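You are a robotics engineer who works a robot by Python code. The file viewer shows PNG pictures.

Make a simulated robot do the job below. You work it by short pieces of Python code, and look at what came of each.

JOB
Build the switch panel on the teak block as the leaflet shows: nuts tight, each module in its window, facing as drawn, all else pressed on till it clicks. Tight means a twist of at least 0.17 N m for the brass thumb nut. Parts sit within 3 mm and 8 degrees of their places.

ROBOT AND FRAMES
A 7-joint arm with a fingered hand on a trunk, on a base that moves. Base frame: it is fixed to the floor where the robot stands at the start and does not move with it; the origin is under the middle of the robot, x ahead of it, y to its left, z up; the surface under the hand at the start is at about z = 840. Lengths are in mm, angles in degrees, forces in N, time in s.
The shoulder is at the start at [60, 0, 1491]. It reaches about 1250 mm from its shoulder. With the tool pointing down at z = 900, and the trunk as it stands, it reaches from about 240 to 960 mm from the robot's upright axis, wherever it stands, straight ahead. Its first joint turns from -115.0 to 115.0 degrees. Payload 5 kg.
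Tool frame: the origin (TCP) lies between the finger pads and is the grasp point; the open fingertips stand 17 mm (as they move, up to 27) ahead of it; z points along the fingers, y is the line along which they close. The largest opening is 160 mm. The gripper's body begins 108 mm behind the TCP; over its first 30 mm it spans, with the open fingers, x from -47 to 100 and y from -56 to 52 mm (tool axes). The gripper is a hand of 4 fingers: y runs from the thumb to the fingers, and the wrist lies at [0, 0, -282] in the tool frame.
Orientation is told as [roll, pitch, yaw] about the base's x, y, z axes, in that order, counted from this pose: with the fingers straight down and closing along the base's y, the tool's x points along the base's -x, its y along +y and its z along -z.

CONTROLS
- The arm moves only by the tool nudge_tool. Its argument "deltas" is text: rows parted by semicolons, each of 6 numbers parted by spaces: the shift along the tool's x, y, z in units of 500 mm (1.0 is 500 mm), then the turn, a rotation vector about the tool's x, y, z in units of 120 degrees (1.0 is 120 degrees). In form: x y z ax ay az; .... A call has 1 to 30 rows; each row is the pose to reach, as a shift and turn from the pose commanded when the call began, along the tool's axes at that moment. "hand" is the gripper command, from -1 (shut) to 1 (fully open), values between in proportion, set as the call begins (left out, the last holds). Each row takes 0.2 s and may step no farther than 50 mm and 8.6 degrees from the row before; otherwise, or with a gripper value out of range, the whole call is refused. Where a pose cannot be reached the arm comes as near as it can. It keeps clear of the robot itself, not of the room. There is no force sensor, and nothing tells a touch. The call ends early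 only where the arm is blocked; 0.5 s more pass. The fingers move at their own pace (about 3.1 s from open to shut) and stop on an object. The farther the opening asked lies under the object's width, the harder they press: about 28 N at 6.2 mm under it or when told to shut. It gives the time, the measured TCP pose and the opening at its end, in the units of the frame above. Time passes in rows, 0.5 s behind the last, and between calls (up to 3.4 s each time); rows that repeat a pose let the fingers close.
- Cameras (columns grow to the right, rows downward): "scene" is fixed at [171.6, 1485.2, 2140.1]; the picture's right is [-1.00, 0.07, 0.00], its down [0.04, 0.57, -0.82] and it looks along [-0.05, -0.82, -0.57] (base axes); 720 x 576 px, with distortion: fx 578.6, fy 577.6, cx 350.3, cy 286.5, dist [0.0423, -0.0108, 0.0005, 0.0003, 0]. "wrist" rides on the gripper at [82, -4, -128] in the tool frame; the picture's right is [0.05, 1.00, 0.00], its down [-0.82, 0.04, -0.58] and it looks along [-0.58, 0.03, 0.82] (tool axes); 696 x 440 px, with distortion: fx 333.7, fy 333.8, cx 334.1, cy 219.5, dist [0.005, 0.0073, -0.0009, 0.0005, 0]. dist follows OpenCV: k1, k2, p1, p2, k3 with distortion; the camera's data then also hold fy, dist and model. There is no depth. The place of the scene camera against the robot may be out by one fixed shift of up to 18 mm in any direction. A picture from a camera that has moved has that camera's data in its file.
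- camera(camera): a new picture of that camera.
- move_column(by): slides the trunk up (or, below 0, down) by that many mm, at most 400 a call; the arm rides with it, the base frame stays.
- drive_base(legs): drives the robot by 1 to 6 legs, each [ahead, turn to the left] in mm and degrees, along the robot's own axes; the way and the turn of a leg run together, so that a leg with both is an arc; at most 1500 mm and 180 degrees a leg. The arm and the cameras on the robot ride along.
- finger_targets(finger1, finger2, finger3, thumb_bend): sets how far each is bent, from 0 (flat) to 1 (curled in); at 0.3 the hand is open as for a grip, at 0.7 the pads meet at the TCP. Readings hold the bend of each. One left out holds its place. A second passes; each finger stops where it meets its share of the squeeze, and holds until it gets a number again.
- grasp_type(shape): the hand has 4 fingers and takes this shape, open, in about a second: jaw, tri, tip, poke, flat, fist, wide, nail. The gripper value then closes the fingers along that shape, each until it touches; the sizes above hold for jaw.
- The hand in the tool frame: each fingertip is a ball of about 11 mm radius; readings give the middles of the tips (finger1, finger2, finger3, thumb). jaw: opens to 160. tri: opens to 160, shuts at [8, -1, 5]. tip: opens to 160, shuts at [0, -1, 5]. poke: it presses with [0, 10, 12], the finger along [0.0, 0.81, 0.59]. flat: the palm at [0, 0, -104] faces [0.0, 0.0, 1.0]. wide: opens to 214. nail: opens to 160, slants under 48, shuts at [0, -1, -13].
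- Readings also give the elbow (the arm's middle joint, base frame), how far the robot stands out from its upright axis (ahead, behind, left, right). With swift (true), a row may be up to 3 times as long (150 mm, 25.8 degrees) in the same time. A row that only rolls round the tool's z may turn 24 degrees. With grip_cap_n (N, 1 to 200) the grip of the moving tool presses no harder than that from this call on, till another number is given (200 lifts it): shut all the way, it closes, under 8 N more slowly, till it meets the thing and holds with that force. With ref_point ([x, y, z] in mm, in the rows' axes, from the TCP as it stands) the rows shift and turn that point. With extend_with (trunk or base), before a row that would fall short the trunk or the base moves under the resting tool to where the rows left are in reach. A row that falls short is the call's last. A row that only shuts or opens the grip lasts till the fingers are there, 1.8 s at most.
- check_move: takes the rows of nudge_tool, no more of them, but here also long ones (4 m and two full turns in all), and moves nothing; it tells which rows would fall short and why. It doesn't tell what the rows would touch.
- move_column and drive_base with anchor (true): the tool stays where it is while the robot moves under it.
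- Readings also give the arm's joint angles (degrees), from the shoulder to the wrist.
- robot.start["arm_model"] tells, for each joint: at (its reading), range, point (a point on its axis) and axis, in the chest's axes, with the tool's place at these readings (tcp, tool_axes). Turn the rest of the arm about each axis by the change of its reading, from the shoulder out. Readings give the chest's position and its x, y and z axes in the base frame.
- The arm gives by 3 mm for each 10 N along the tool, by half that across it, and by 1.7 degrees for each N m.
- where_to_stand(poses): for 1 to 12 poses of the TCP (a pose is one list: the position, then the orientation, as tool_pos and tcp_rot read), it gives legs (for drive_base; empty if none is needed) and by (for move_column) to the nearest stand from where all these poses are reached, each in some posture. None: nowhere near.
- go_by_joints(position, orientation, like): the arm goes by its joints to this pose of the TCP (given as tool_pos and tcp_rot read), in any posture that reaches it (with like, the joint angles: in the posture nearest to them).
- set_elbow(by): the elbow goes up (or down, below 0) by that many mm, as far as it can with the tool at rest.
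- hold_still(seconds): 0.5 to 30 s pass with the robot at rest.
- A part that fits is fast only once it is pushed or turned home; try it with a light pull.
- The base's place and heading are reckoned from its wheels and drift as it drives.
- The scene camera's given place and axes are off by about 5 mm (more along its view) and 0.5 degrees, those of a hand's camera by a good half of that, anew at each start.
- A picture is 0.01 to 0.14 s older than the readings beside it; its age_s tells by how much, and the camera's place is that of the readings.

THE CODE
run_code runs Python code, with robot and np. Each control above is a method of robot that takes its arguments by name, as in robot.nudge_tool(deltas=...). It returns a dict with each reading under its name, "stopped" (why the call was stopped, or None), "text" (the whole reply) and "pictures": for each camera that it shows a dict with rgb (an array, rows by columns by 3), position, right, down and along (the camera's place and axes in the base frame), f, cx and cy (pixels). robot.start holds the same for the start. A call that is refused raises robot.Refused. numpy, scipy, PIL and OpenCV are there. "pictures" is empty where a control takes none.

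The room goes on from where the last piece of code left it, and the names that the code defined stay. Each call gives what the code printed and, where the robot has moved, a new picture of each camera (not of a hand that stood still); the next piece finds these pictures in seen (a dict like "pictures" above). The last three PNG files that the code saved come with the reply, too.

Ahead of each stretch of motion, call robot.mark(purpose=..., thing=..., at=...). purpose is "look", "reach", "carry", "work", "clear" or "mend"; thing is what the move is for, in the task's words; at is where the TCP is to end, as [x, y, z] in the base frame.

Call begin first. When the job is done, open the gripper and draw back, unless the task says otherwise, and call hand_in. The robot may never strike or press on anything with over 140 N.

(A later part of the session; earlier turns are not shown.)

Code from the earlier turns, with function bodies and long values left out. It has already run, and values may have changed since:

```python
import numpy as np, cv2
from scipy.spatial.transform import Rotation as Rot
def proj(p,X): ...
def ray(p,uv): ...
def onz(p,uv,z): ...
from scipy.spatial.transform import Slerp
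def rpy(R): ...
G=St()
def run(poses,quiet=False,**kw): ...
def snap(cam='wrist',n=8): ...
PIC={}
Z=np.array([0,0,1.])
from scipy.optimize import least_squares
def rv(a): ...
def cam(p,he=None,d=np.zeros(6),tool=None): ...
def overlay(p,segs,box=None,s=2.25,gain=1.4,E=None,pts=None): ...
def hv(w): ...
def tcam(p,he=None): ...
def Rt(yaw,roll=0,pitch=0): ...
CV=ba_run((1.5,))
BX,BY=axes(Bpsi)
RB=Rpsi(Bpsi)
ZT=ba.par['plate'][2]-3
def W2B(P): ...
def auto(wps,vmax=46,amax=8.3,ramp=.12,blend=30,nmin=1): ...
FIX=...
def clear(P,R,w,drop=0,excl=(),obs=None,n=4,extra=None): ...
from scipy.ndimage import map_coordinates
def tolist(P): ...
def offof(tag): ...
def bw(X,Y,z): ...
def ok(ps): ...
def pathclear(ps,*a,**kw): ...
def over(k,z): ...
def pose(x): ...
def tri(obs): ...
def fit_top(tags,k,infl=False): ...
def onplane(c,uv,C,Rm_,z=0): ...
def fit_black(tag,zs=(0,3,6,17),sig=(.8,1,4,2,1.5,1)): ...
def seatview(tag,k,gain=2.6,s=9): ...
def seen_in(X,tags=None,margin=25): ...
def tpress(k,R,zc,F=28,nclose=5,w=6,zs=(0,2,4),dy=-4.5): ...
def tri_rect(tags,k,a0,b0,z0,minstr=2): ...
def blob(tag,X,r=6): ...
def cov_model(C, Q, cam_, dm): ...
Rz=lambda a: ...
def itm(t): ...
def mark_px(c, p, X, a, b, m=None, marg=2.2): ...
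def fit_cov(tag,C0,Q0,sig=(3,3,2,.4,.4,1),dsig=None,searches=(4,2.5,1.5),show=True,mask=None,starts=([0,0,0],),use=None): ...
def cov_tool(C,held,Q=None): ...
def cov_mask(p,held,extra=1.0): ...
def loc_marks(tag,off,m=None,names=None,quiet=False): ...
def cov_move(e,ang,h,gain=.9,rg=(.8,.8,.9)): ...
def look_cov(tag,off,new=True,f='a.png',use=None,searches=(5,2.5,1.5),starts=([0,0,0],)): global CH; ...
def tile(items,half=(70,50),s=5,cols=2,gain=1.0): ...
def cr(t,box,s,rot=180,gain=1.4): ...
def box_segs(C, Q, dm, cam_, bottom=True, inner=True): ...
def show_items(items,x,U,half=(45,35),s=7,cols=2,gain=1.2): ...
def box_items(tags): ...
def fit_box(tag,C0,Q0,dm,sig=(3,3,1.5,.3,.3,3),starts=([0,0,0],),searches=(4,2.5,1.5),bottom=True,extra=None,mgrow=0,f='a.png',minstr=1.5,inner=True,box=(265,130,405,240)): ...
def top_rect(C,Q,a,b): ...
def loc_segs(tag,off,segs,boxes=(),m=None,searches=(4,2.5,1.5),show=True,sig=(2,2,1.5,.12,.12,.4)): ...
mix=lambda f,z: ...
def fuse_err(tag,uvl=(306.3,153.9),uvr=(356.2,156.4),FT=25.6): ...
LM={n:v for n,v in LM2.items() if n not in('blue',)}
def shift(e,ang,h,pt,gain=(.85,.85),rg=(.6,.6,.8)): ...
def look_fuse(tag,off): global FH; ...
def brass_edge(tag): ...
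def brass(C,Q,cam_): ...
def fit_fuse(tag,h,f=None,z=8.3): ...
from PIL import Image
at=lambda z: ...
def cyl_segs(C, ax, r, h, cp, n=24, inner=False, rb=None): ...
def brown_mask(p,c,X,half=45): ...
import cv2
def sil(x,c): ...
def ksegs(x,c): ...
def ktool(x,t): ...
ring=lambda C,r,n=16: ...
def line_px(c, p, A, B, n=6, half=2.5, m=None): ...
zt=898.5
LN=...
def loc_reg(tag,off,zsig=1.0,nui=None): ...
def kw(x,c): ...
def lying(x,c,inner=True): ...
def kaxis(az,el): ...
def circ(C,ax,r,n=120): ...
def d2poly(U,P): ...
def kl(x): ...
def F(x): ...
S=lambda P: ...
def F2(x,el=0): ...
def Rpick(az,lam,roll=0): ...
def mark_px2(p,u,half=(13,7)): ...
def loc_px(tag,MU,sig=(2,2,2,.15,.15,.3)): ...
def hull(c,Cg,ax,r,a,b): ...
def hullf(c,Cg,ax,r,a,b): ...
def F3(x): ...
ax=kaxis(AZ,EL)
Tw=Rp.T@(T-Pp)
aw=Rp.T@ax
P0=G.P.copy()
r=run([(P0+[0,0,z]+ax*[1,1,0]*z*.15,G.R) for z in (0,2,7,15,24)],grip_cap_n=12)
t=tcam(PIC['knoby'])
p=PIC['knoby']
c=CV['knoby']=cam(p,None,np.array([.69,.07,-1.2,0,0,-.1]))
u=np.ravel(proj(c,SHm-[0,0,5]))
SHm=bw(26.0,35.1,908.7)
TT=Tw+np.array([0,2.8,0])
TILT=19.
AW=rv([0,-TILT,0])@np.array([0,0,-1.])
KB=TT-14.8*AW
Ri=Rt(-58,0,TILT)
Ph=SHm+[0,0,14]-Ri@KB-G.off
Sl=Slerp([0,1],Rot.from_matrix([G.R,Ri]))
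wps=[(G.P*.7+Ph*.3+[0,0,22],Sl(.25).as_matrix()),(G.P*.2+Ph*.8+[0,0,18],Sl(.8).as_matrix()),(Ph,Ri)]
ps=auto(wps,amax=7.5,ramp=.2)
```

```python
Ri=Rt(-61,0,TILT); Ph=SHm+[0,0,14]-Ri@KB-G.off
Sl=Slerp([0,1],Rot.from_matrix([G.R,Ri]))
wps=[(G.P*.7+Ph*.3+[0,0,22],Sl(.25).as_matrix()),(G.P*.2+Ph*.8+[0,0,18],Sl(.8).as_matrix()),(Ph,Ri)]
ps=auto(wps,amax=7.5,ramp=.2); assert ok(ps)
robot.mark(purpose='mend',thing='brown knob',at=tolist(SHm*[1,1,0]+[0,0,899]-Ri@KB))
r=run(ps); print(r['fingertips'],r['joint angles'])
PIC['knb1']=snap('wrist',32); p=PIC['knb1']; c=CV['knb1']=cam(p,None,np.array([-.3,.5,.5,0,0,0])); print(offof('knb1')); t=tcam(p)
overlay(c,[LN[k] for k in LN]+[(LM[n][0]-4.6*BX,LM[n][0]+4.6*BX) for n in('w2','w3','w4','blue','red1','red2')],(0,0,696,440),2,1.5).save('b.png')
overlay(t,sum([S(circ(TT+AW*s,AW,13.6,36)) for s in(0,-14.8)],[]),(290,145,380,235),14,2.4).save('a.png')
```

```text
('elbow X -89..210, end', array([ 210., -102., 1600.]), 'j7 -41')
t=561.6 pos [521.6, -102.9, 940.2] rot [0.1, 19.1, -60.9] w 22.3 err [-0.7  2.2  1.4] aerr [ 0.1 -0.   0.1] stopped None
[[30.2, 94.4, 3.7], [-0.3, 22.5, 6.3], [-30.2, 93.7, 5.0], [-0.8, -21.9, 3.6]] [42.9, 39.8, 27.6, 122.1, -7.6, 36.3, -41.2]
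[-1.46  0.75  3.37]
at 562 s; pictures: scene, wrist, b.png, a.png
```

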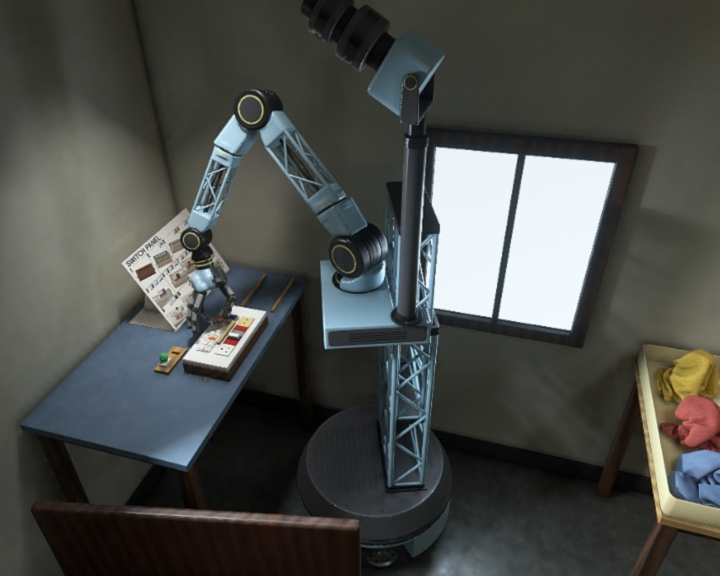

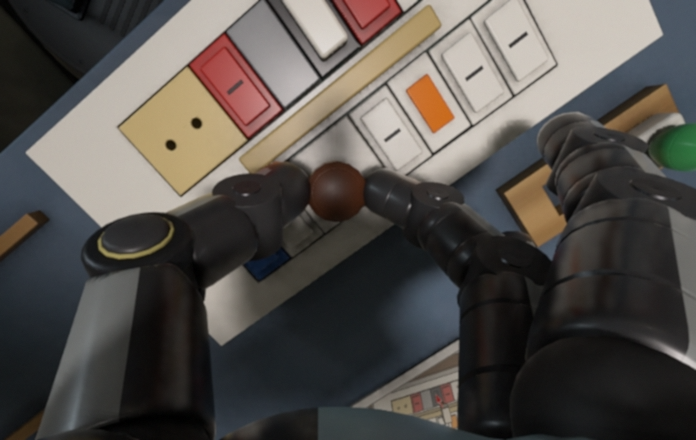

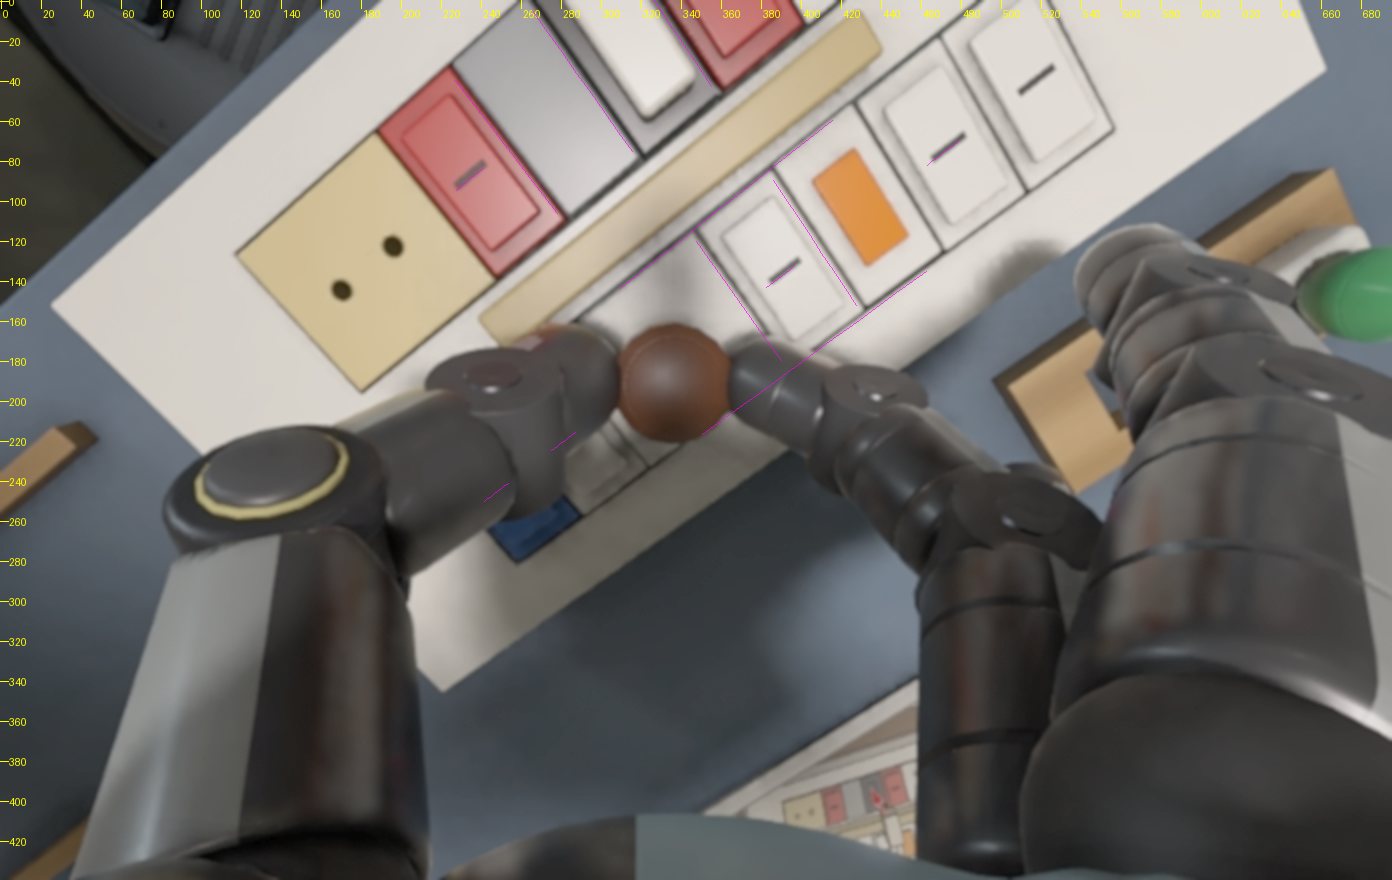

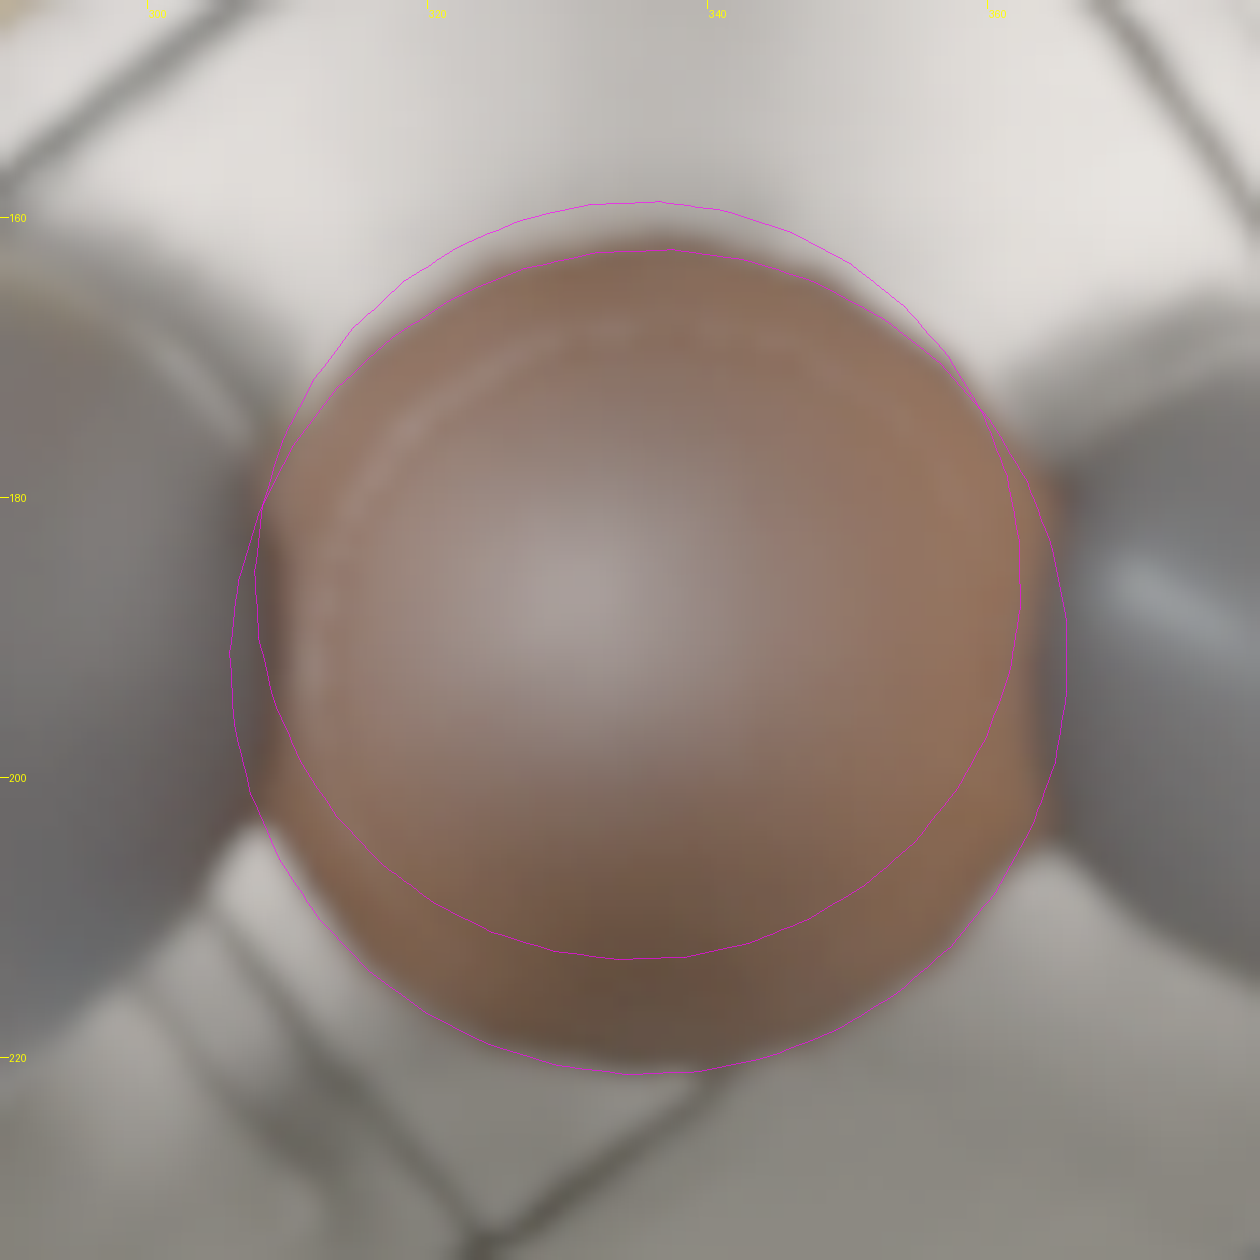

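```python
L4={'near':(bw(.5,14,zt),bw(.5,42,zt)),'far':(bw(51.6,44,zt),bw(51.6,56,zt)),'left':(bw(4,11.3,zt),bw(36,11.3,zt)),'right':(bw(42,58.7,zt),bw(50,58.7,zt)),'right2':(bw(-70,58.7,zt),bw(-10,58.7,zt)),'left2':(bw(-70,11.3,zt),bw(-10,11.3,zt)),'right3':(bw(54,58.7,zt),bw(74,58.7,zt)),'n2':(bw(-25,14,zt),bw(-25,55,zt)),'n3':(bw(-50.5,14,zt),bw(-50.5,55,zt)),'n4':(bw(-76,14,zt),bw(-76,55,zt))}
def lines4(c,show=True):
    out={}
    for k,(A,B) in L4.items():
        U=line_px(c,c,A,B,n=4,half=2.2); i=1 if k[:4] in('left','righ') else 0
        out[k]=[round(float(W2B(np.ravel(onz(c,u,zt-.4)))[i]),2) for u in U]
    if show: print(out)
    return out
NM=['w1','w2','w3','red2','y1','y2']
c=loc_marks('knb1',offof('knb1'),names=NM); l=lines4(c)
def knob_top(tag,z=None,show=True):
    # outline of the held knob: far arc gives the top rim, near arc the lower rim
    p=PIC[tag]; g=p['rgbf'].mean(2); f=p['rgbf']; ch=(f[...,0]-f[...,2])/(f.sum(2)/3+5); out=[]
    for a in np.r_[np.arange(40,141,5),np.arange(222,320,5)]:
        d=np.array([np.cos(np.radians(a)),np.sin(np.radians(a))]); s=np.arange(23,36,.1); uv=np.array([335.8,191.3])+s[:,None]*d
        w=map_coordinates(g,[uv[:,1],uv[:,0]],order=3); k=np.gradient(w); i=k[10:-10].argmax()+10
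        out.append(np.r_[a,uv[i],s[i],k[i]*10])
    return np.array(out)
E=knob_top('knb1'); print(np.round(E[:,[0,3,4]].T,1))
```

```text
knb1 true-cmd [-1.54 -1.03  2.89] rot [-0.04  0.03  0.  ] {'w2': [-0.2, 0.0], 'w3': [0.1, 0.1], 'red2': [1.4, -0.9], 'y1': [-0.1, 0.3], 'y2': [0.1, -0.1], 'w1': [0.0, -0.1]}
{'near': [1.24, 1.21, 1.19, 1.17], 'far': [52.73, 52.53, 52.22], 'left': [11.38, 11.36, 11.32, 11.29], 'right': [58.59, 58.51, 58.45, 58.46], 'right2': [58.6, 58.17, 58.18, 58.44], 'left2': [11.45, 11.06, 11.09, 11.42], 'right3': [58.33, 58.32, 58.55, 58.46], 'n2': [-24.43, -24.41, -24.44, -24.47], 'n3': [-50.03, -50.03, -50.04, -50.03], 'n4': [-75.43, -75.48, -75.54, -75.56]}
[[ 40.   45.   50.   55.   60.   65.   70.   75.   80.   85.   90.   95.  100.  105.  110.  115.  120.  125.  130.  135.  140.  222.  227.  232.  237.  242.  247.  252.  257.  262.  267.  272.
  277.  282.  287.  292.  297.  302.  307.  312.  317. ]
 [ 30.2  30.4  30.1  30.   30.   30.2  30.1  30.1  31.5  29.8  30.1  30.   29.7  30.   30.2  30.3  30.2  30.   30.2  30.1  29.8  30.1  30.3  30.3  29.8  29.8  30.5  30.2  29.8  29.8  30.   30.6
   30.3  29.8  30.   30.2  30.2  29.9  29.9  30.2  30.5]
 [ 18.3  17.2  14.   12.3  11.2  11.6  13.4  12.4   9.2  14.8  20.1  19.4  16.1  15.   13.4  10.9   9.3  11.8  18.8  26.8  32.7  31.4  35.9  33.2  31.6  29.4  26.8  25.6  25.3  23.6  24.6  26.1
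   25.9  22.5  28.5  36.   41.1  45.8  48.   49.3  50.6]]
at 562 s; pictures: none, as the robot has not moved
```

```python
def hilite(tag,u0,w=7):
    f=PIC[tag]['rgbf']; g=cv2.GaussianBlur(f[...,2],(0,0),2.); u,v=int(u0[0]),int(u0[1]); sub=g[v-w:v+w+1,u-w:u+w+1]; k=np.clip(sub-(sub.max()-.25*(sub.max()-sub.min())),0,None)
    yy,xx=np.mgrid[-w:w+1,-w:w+1]; return np.array([u+(k*xx).sum()/k.sum(),v+(k*yy).sum()/k.sum()]),sub.max()
KT={'right2':([323.74,3.37],(443,31)),'knoba':([323.4,2.37],(324,148)),'red2a':([324.49,3.85],(467,130)),'blackh':([326.63,2.11],(545,92)),'R19':([324.73,2.57],(317,345)),'fuset':([324.76,2.64],(345,384))}
rows=[]
for tg,(xy,u0) in KT.items():
    u,mx=hilite(tg,u0,7 if tg not in('R19','fuset') else 3); C=bw(*xy,ZT+15.3); H=np.ravel(onz(CV[tg],u,ZT+15.3)); v=CV[tg]['position']-H; v/=np.linalg.norm(v)
    print(tg,u.round(1),round(float(mx)),'rho',(RB.T@(H-C))[:2].round(1),'view',(RB.T@v).round(2))
for tg,u0,Tt in (('knobc',(325,168),[1.35,-.22,4.8]),('knobb',(322,178),[-3.6,-1.03,5.2]),('knobe',(326,168),[.45,.7,4.8]),('knobg',(326,177),[.5,.7,4.8]),('knobf',(326,177),[.5,.7,4.8])):
    u,mx=hilite(tg,u0); cc=CV.get(tg) or cam(PIC[tg]); Pt,Rl=cc['T']; C=Pt+Rl@Tt; H=np.ravel(onz(cc,u,C[2])); v=cc['position']-H; v/=np.linalg.norm(v)
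    print(tg,u.round(1),round(float(mx)),'rho',(RB.T@(H-C))[:2].round(1),'view',(RB.T@v).round(2))
c=CV['knb1']; Pt,Rl=c['T']; u,mx=hilite('knb1',(331,187),9); C=np.ravel(onz(c,np.array([335.8,191.3]),(Pt+Rl@TT)[2])); H=np.ravel(onz(c,u,C[2])); v=c['position']-H; v/=np.linalg.norm(v)
print('now',u.round(1),mx,'rho',(RB.T@(H-C))[:2].round(1),'view',(RB.T@v).round(2))
s=snap('scene',32); overlay(s,[],(196,308,236,340),30,1.8).save('a.png')
```

```text
right2 [443.4  32.4] 107 rho [-1.7  3.2] view [0.15 0.25 0.96]
knoba [324.4 148.2] 106 rho [-9.4  0.3] view [-0.38  0.1   0.92]
red2a [468.2 130. ] 66 rho [ -1.8 -11.5] view [-0.22  0.43  0.87]
blackh [546.7  92.2] 53 rho [ 8.9 -8.3] view [0.32 0.52 0.79]
R19 [316.6 345.9] 61 rho [-14.1  -1.7] view [-0.82 -0.06  0.56]
fuset [345.2 385.9] 45 rho [-11.5  -1.7] view [-0.9  -0.08  0.44]
knobc [324.4 169. ] 56 rho [-11.2  -0.2] view [-0.43  0.11  0.9 ]
knobb [320.7 177.3] 36 rho [-12.   -0.7] view [-0.45  0.13  0.88]
knobe [326.5 170.2] 54 rho [-11.6  -0.1] view [-0.44  0.11  0.89]
knobg [328.4 175.2] 16 rho [-8.7 -2.1] view [-0.46 -0.01  0.89]
knobf [328.5 174.9] 17 rho [-8.8 -2.1] view [-0.46 -0.01  0.89]
now [330.4 186.9] 73.32718 rho [ 0.7 -3.1] view [-0.1  -0.15  0.98]
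at 562 s; pictures: a.png
```

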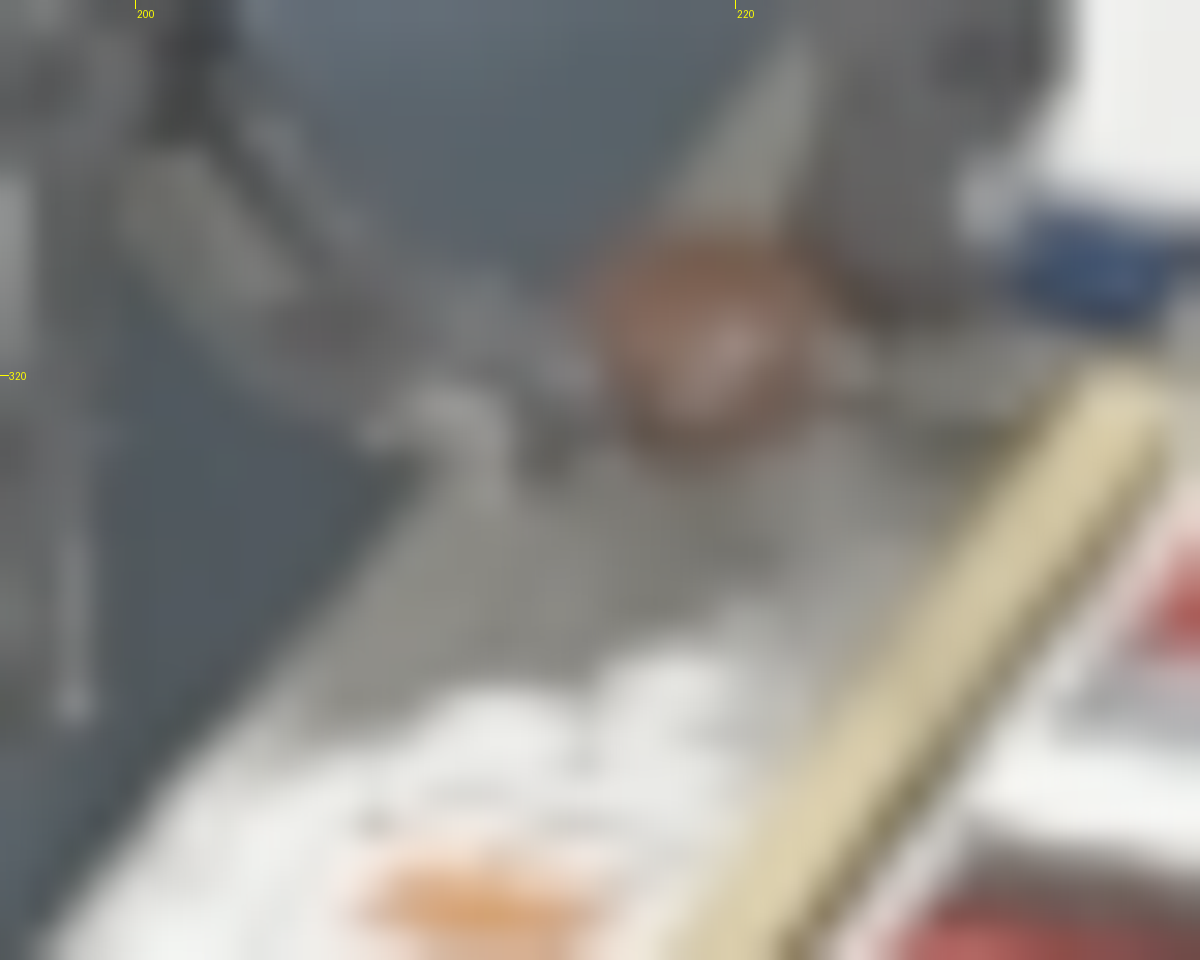

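```python
I=Image.new('RGB',(1440,1440))
for i,(tg,g) in enumerate((('knobv',2.),('knobw',2.),('knobx',2.),('knoby',2.))):
    I.paste(overlay(CV.get(tg) or cam(PIC[tg]),[],(298,146+(0 if tg!='knobv' else -6),378,196+(0 if tg!='knobv' else -6)),9,g),(720*(i%2),450*(i//2)))
f=PIC['knb1']['rgbf'][146:196,298:378]
a=np.clip((f-70)/(f.max()-70),0,1)*255; I.paste(Image.fromarray(a.astype(np.uint8)).resize((720,450),Image.BICUBIC),(0,900))
ch=(f[...,0]-f[...,2])/(f.sum(2)/3+5); a=np.clip((ch-.03)/.2,0,1)*255; I.paste(Image.fromarray(a.astype(np.uint8)).resize((720,450),Image.BICUBIC).convert('RGB'),(720,900))
I.crop((0,0,1440,1350)).save('a.png')
```

```text
at 562 s; pictures: a.png
```

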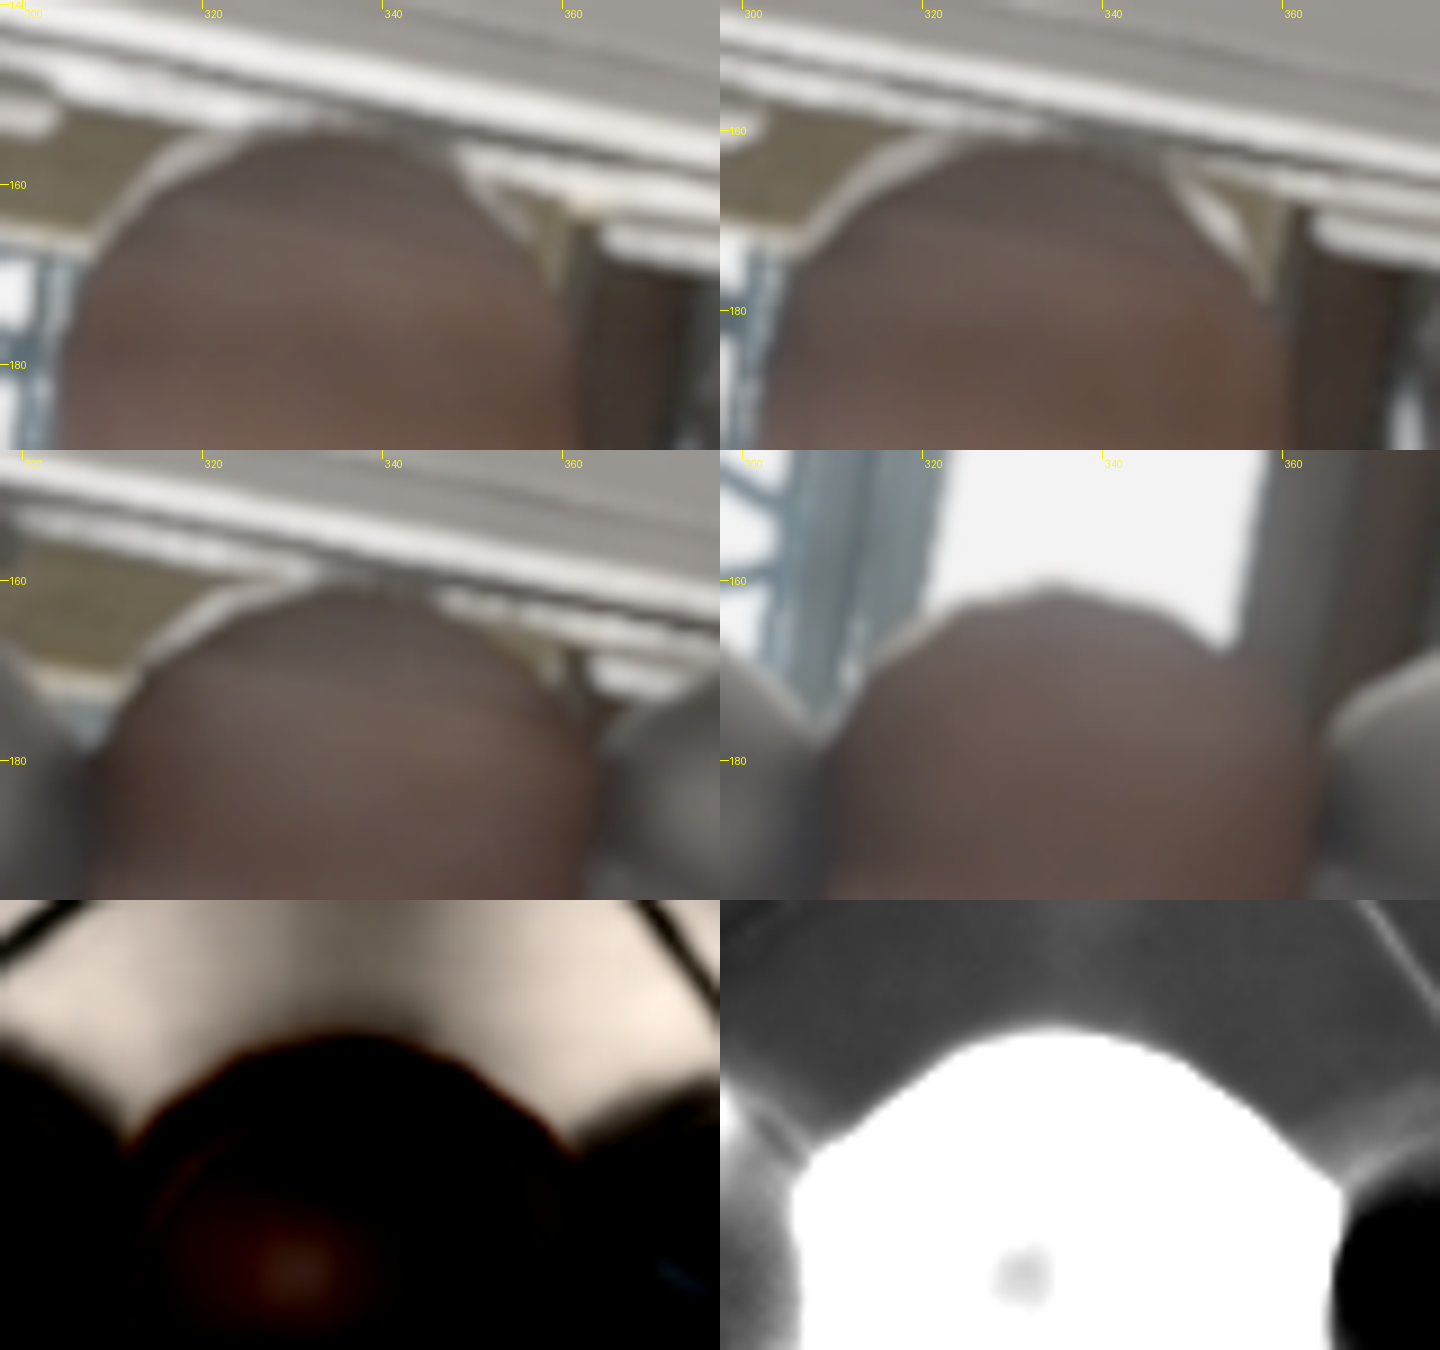

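```python
t=tcam(PIC['knb1']); d=np.ravel(ray(t,np.array([335.8,191.3]))); RIM=t['position']+d*155.5/(d@t['along']); 
AW=rv([0,-21,0])@np.array([0,.026,-1.]); AW/=np.linalg.norm(AW); KB=RIM-13.3*AW; print(RIM,AW,KB)
SH2=bw(26.65,34.95,908.7); c=CV['knb1']; Pt,Rl=c['T']; print('bore - shaft',RB.T@(Pt+Rl@KB-SH2),'axis',RB.T@Rl@AW)
dR=Rot.align_vectors([Z],[Rl@AW])[0].as_matrix(); R2=dR@G.R; print(rpy(R2))
offp=offof('knb1')+[0,.3,.5]
Pn=SH2+[0,0,2.6]-R2@KB-offp; P0=G.P.copy(); Sl=Slerp([0,1],Rot.from_matrix([G.R,R2])); d=Pn-P0; print(RB.T@d)
r=run([(P0+d*[f2,f2,f],Sl(f2).as_matrix()) for f,f2 in ((.35,.6),(.8,1),(1,1))])
def look_knob(tag,off):
    PIC[tag]=snap('wrist',24); c=loc_marks(tag,off,names=['w1','w2','w3','y1','y2']); l=lines4(c,False); Pt,Rl=c['T']
    E=knob_top(tag); k=E[:,4]>6; o=least_squares(lambda x:np.hypot(E[k,1]-x[0],E[k,2]-x[1])-x[2],[335.8,191.3,30.1],loss='soft_l1',f_scale=.3)
    print('rim px',o.x,'lines',{a:np.round(np.mean(b),2) for a,b in l.items() if len(b)})
    print('bore - shaft',RB.T@(Pt+Rl@KB-SH2),'axis',RB.T@Rl@AW,'force',(offof(tag)[2]-G.free)/.29)
    overlay(tcam(PIC[tag]),S(circ(RIM,AW,13.9,36)),(280,140,390,240),11,2.2).save('a.png'); return c
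c=look_knob('knb2',offp)
```

```text
[-0.64  2.41  8.01] [ 0.36  0.03 -0.93] [-5.4   2.06 20.42]
bore - shaft [ 1.8   0.87 11.88] axis [-0.04 -0.01  1.  ]
[  1.48  20.96 -60.5 ]
[-0.7  -0.5  -9.89]
t=562.7 pos [521.5, -102.7, 930.6] rot [1.3, 21.1, -60.5] w 22.3 err [-0.6  1.6  1.7] aerr [0.  0.2 0.1] stopped None
knb2 true-cmd [-0.68 -0.69  2.12] rot [-0.01  0.   -0.04] {'w2': [-0.2, 0.0], 'w3': [0.1, 0.1], 'y1': [-0.0, 0.1], 'y2': [0.1, -0.3], 'w1': [0.1, -0.1]}
rim px [335.81 191.23  30.14] lines {'near': np.float64(1.17), 'far': np.float64(52.43), 'left': np.float64(11.36), 'right': np.float64(58.39), 'right2': np.float64(58.35), 'left2': np.float64(11.28), 'right3': np.float64(58.36), 'n2': np.float64(-24.43), 'n3': np.float64(-49.98), 'n4': np.float64(-75.5)}
bore - shaft [-0.35  0.76  1.33] axis [-0.  0.  1.] force -3.4607772611821024
at 563 s; pictures: scene, wrist, a.png
```

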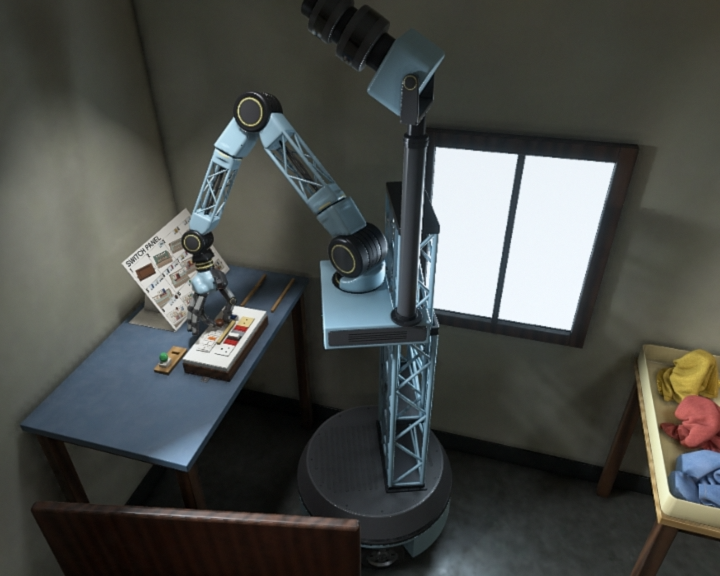

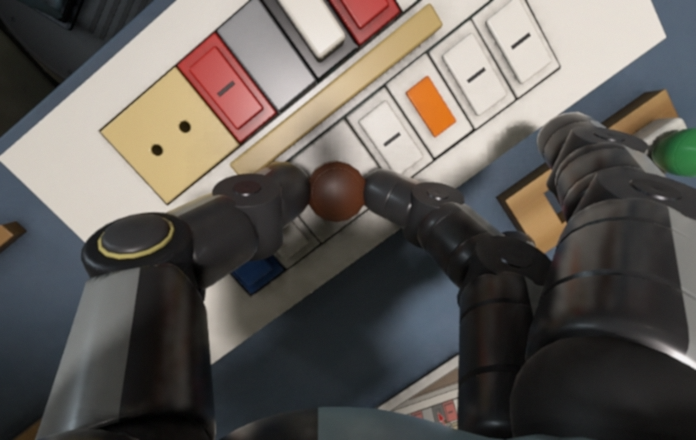

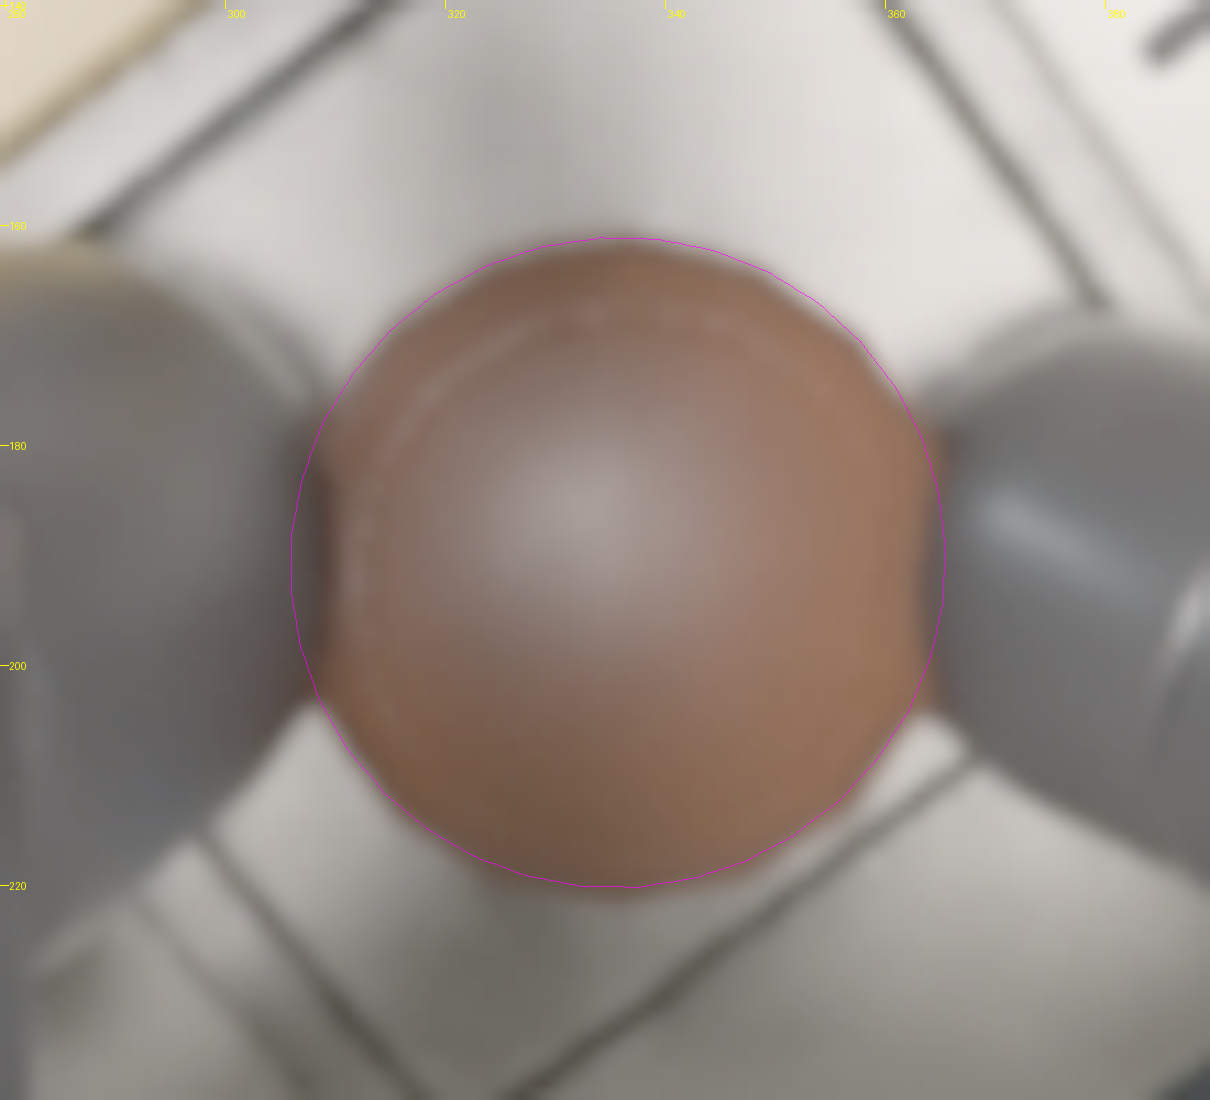

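```python
t=tcam(PIC['knb2']); d=np.ravel(ray(t,np.array([335.8,191.25]))); RIM=t['position']+d*153.3/(d@t['along']); KB=RIM-13.5*AW
Pt,Rl=CV['knb2']['T']; e=RB.T@(Pt+Rl@KB-SH2); print(RIM,KB,e); G.free=2.4
robot.mark(purpose='work',thing='brown knob',at=tolist(SH2*[1,1,0]+[0,0,899]-G.R@KB))
P0=G.P.copy(); d=RB@np.array([-e[0]*.8,-e[1]*.8,-e[2]-4.2])
r=run([(P0+d*[1,1,f],G.R) for f in (.25,.55,.8,1)]); print(r['fingertips'])
c=look_knob('knb3',np.array(r['tool_pos'])-G.P+[-.3,-2,.6])
```

```text
[0.49 2.33 6.12] [-4.35  1.98 18.72] [-0.48  0.39  3.3 ]
t=563.8 pos [520.9, -103.3, 922.1] rot [1.3, 21.1, -60.5] w 22.1 err [-0.7  1.2  0.7] aerr [0.  0.2 0.1] stopped None
[[30.2, 94.4, 3.7], [-0.4, 23.6, 6.9], [-30.2, 93.7, 5.0], [-0.8, -21.9, 3.6]]
knb3 true-cmd [-1.9  -0.71  2.27] rot [-0.03  0.03  0.01] {'w2': [-0.2, 0.1], 'w3': [0.2, 0.0], 'y1': [-0.1, 0.1], 'y2': [0.1, -0.2], 'w1': [0.0, -0.1]}
rim px [336.12 191.25  30.2 ] lines {'near': np.float64(1.21), 'far': np.float64(52.6), 'left': np.float64(11.35), 'right': np.float64(58.38), 'right2': np.float64(58.32), 'left2': np.float64(11.24), 'right3': np.float64(58.38), 'n2': np.float64(-24.37), 'n3': np.float64(-49.96), 'n4': np.float64(-75.5)}
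bore - shaft [ 0.34 -1.04 -4.04] axis [-0.  0.  1.] force -0.43646111608997396
at 564 s; pictures: scene, wrist, a.png
```

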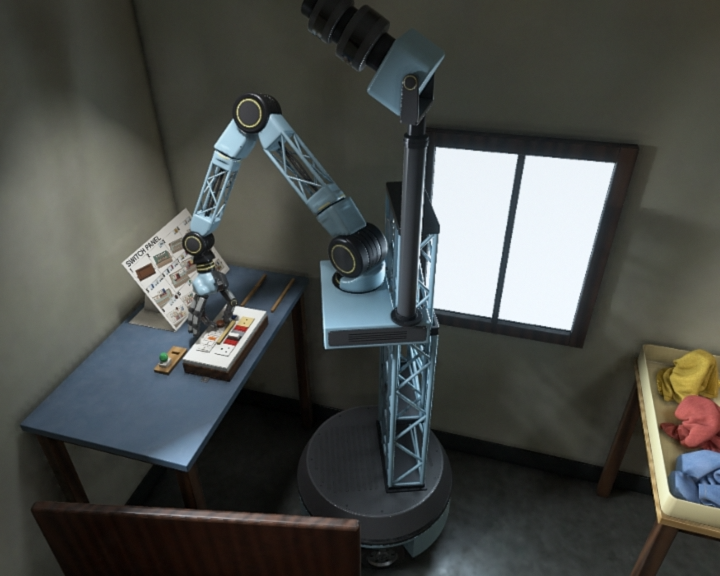

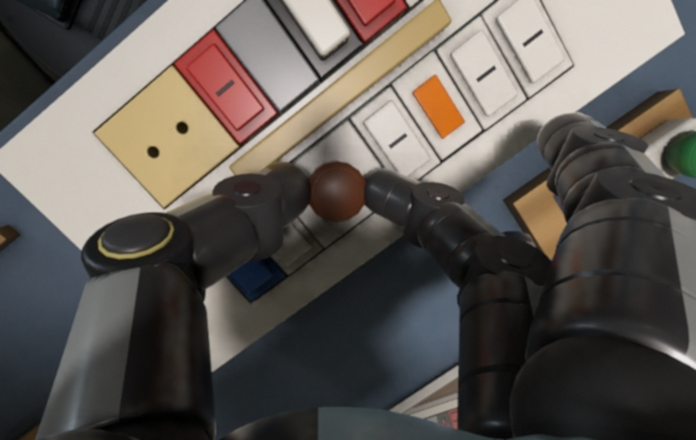

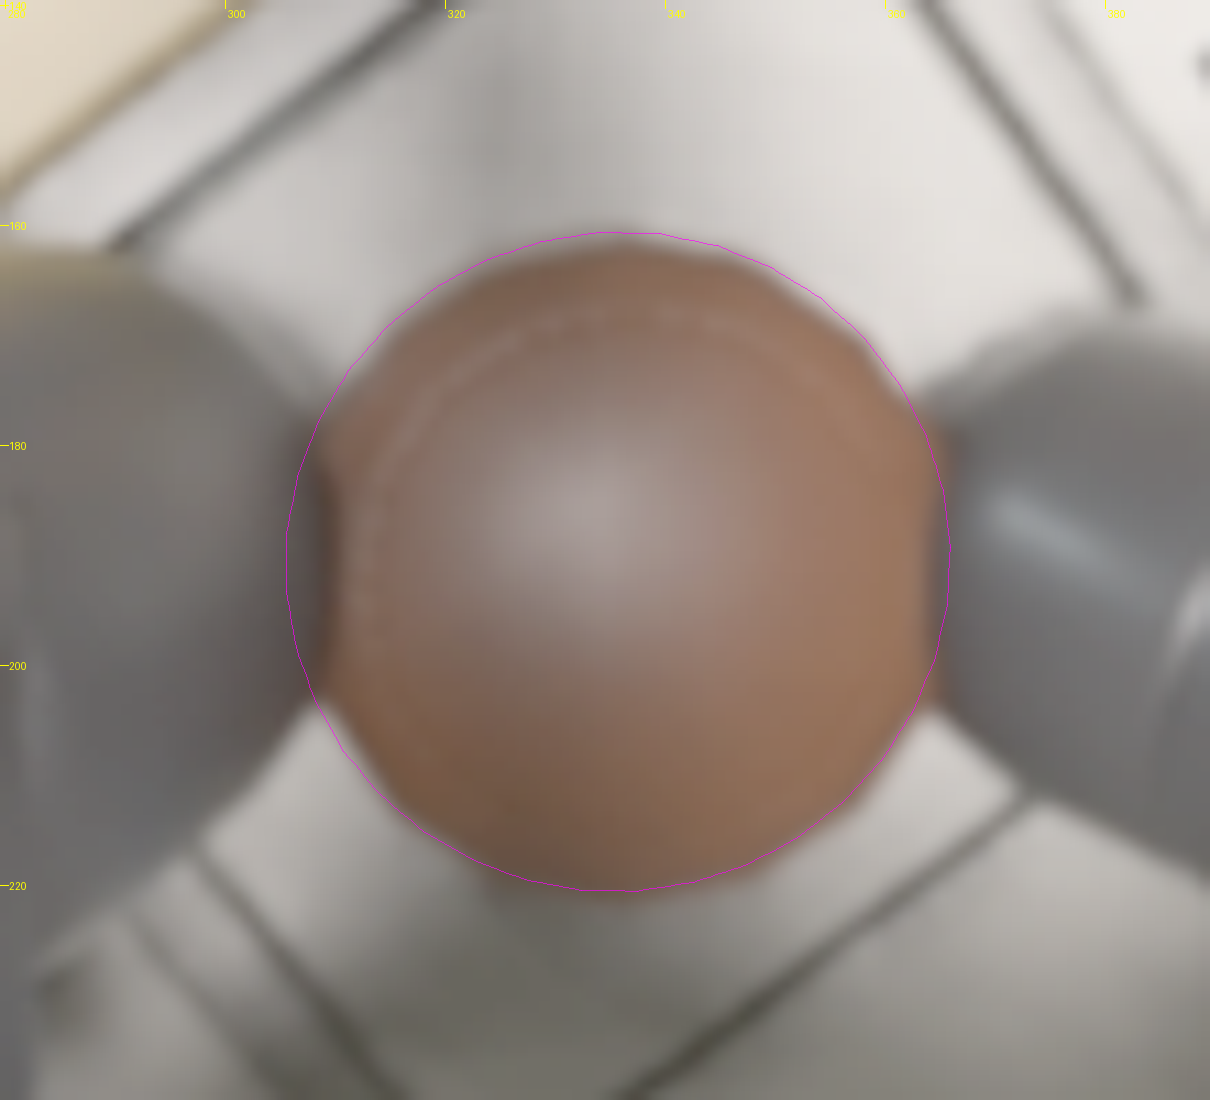

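```python
P0=G.P.copy(); d=RB@np.array([-.2,.7,-4.])
r=run([(P0+d*[1,1,f],G.R) for f in (.3,.65,1)]); print(r['fingertips'])
c=look_knob('knb4',np.array(r['tool_pos'])-G.P+[-.6,-2,1.]); print(clear(*c['T'],22,excl=('shaft',)))
```

```text
t=564.7 pos [521.8, -103.0, 920.9] rot [1.4, 21.1, -60.6] w 22.4 err [-0.6  1.6  3.5] aerr [ 0.1  0.1 -0.1] stopped None
[[30.2, 94.4, 3.7], [-0.4, 23.6, 6.9], [-30.2, 93.7, 5.0], [-0.4, -21.3, 2.9]]
knb4 true-cmd [-1.85 -0.85  3.42] rot [-0.03  0.02  0.04] {'w2': [-0.1, 0.0], 'w3': [0.1, 0.1], 'y1': [-0.0, 0.1], 'y2': [0.0, -0.2], 'w1': [0.0, -0.0]}
rim px [336.35 191.14  30.27] lines {'near': np.float64(1.18), 'far': np.float64(52.54), 'left': np.float64(11.35), 'right': np.float64(58.51), 'right2': np.float64(58.32), 'left2': np.float64(11.24), 'right3': np.float64(58.49), 'n2': np.float64(-24.42), 'n3': np.float64(-49.98), 'n4': np.float64(-75.5)}
bore - shaft [ 0.3  -0.26 -6.9 ] axis [-0.  0.  1.] force 3.534039881858462
[(2.5, 'cover', 'th'), (3.1, 'rockers', 'th'), (3.8, 'w4', 'th'), (5.6, 'reg', 'th')]
at 565 s; pictures: scene, wrist, a.png
```

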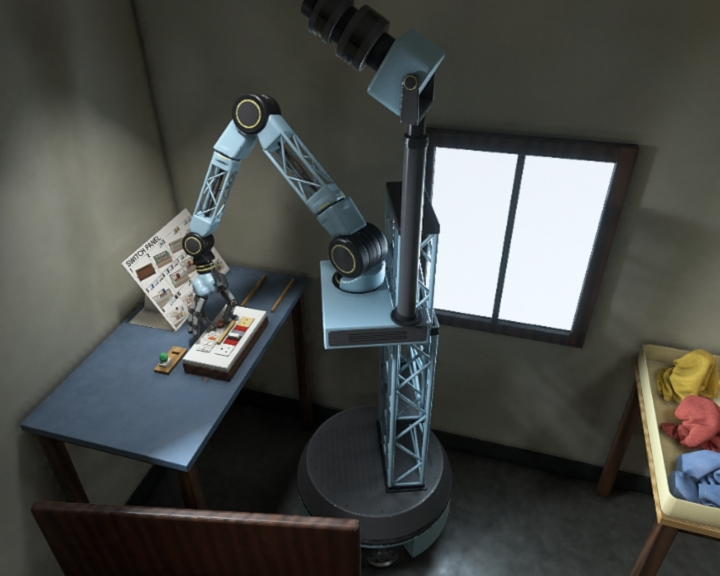

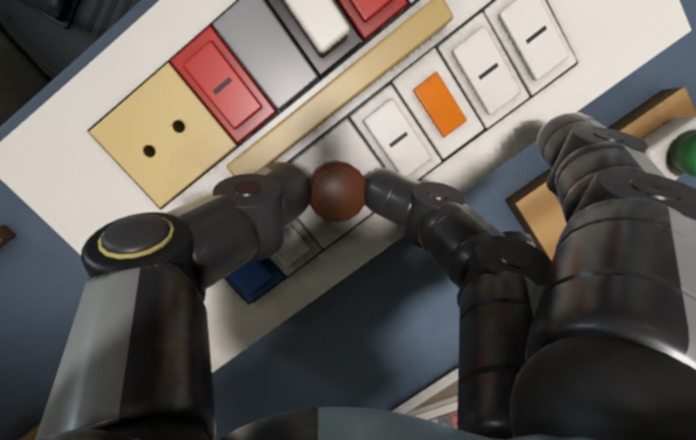

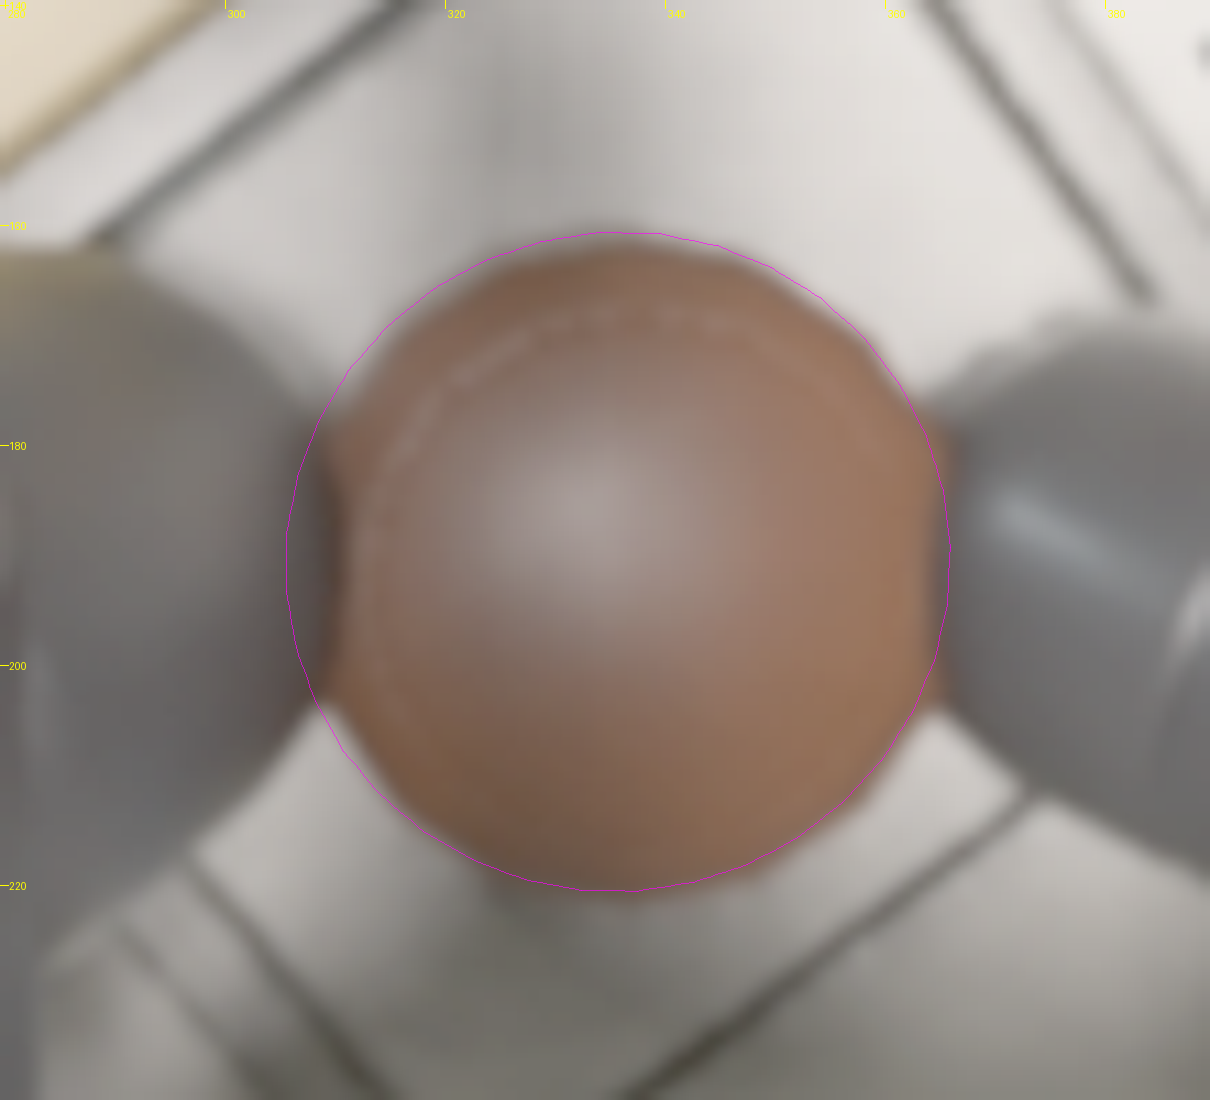

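```python
robot.mark(purpose='clear',thing='brown knob',at=tolist(SH2*[1,1,0]+[0,0,941]))
P0=G.P.copy(); r=run([(P0+[0,0,z],G.R) for z in (1,2,2.8)],hand=hv(33)); print(r['fingertips'])
c=look_knob('knb5',np.array(r['tool_pos'])-G.P+[-.6,-2,.5])
```

```text
t=566.3 pos [522.6, -104.3, 922.9] rot [1.5, 20.9, -60.4] w 35.4 err [0.2 0.3 2.7] aerr [-0.  -0.1  0.1] stopped None
[[30.2, 94.4, 3.7], [0.4, 28.7, 6.3], [-30.2, 93.7, 5.0], [-0.7, -27.3, 2.8]]
knb5 true-cmd [-0.66 -1.35  2.43] rot [-0.03  0.02 -0.11] {'w2': [-0.1, 0.0], 'w3': [0.1, 0.1], 'y1': [-0.1, 0.1], 'y2': [0.1, -0.3], 'w1': [0.0, -0.0]}
rim px [334.07 187.    29.81] lines {'near': np.float64(1.24), 'far': np.float64(52.54), 'left': np.float64(11.36), 'right': np.float64(58.5), 'right2': np.float64(58.35), 'left2': np.float64(11.26), 'right3': np.float64(58.44), 'n2': np.float64(-24.37), 'n3': np.float64(-49.94), 'n4': np.float64(-75.47)}
bore - shaft [ 0.29  1.1  -5.08] axis [-0. -0.  1.] force 0.11164994239458102
at 566 s; pictures: scene, wrist, a.png
```

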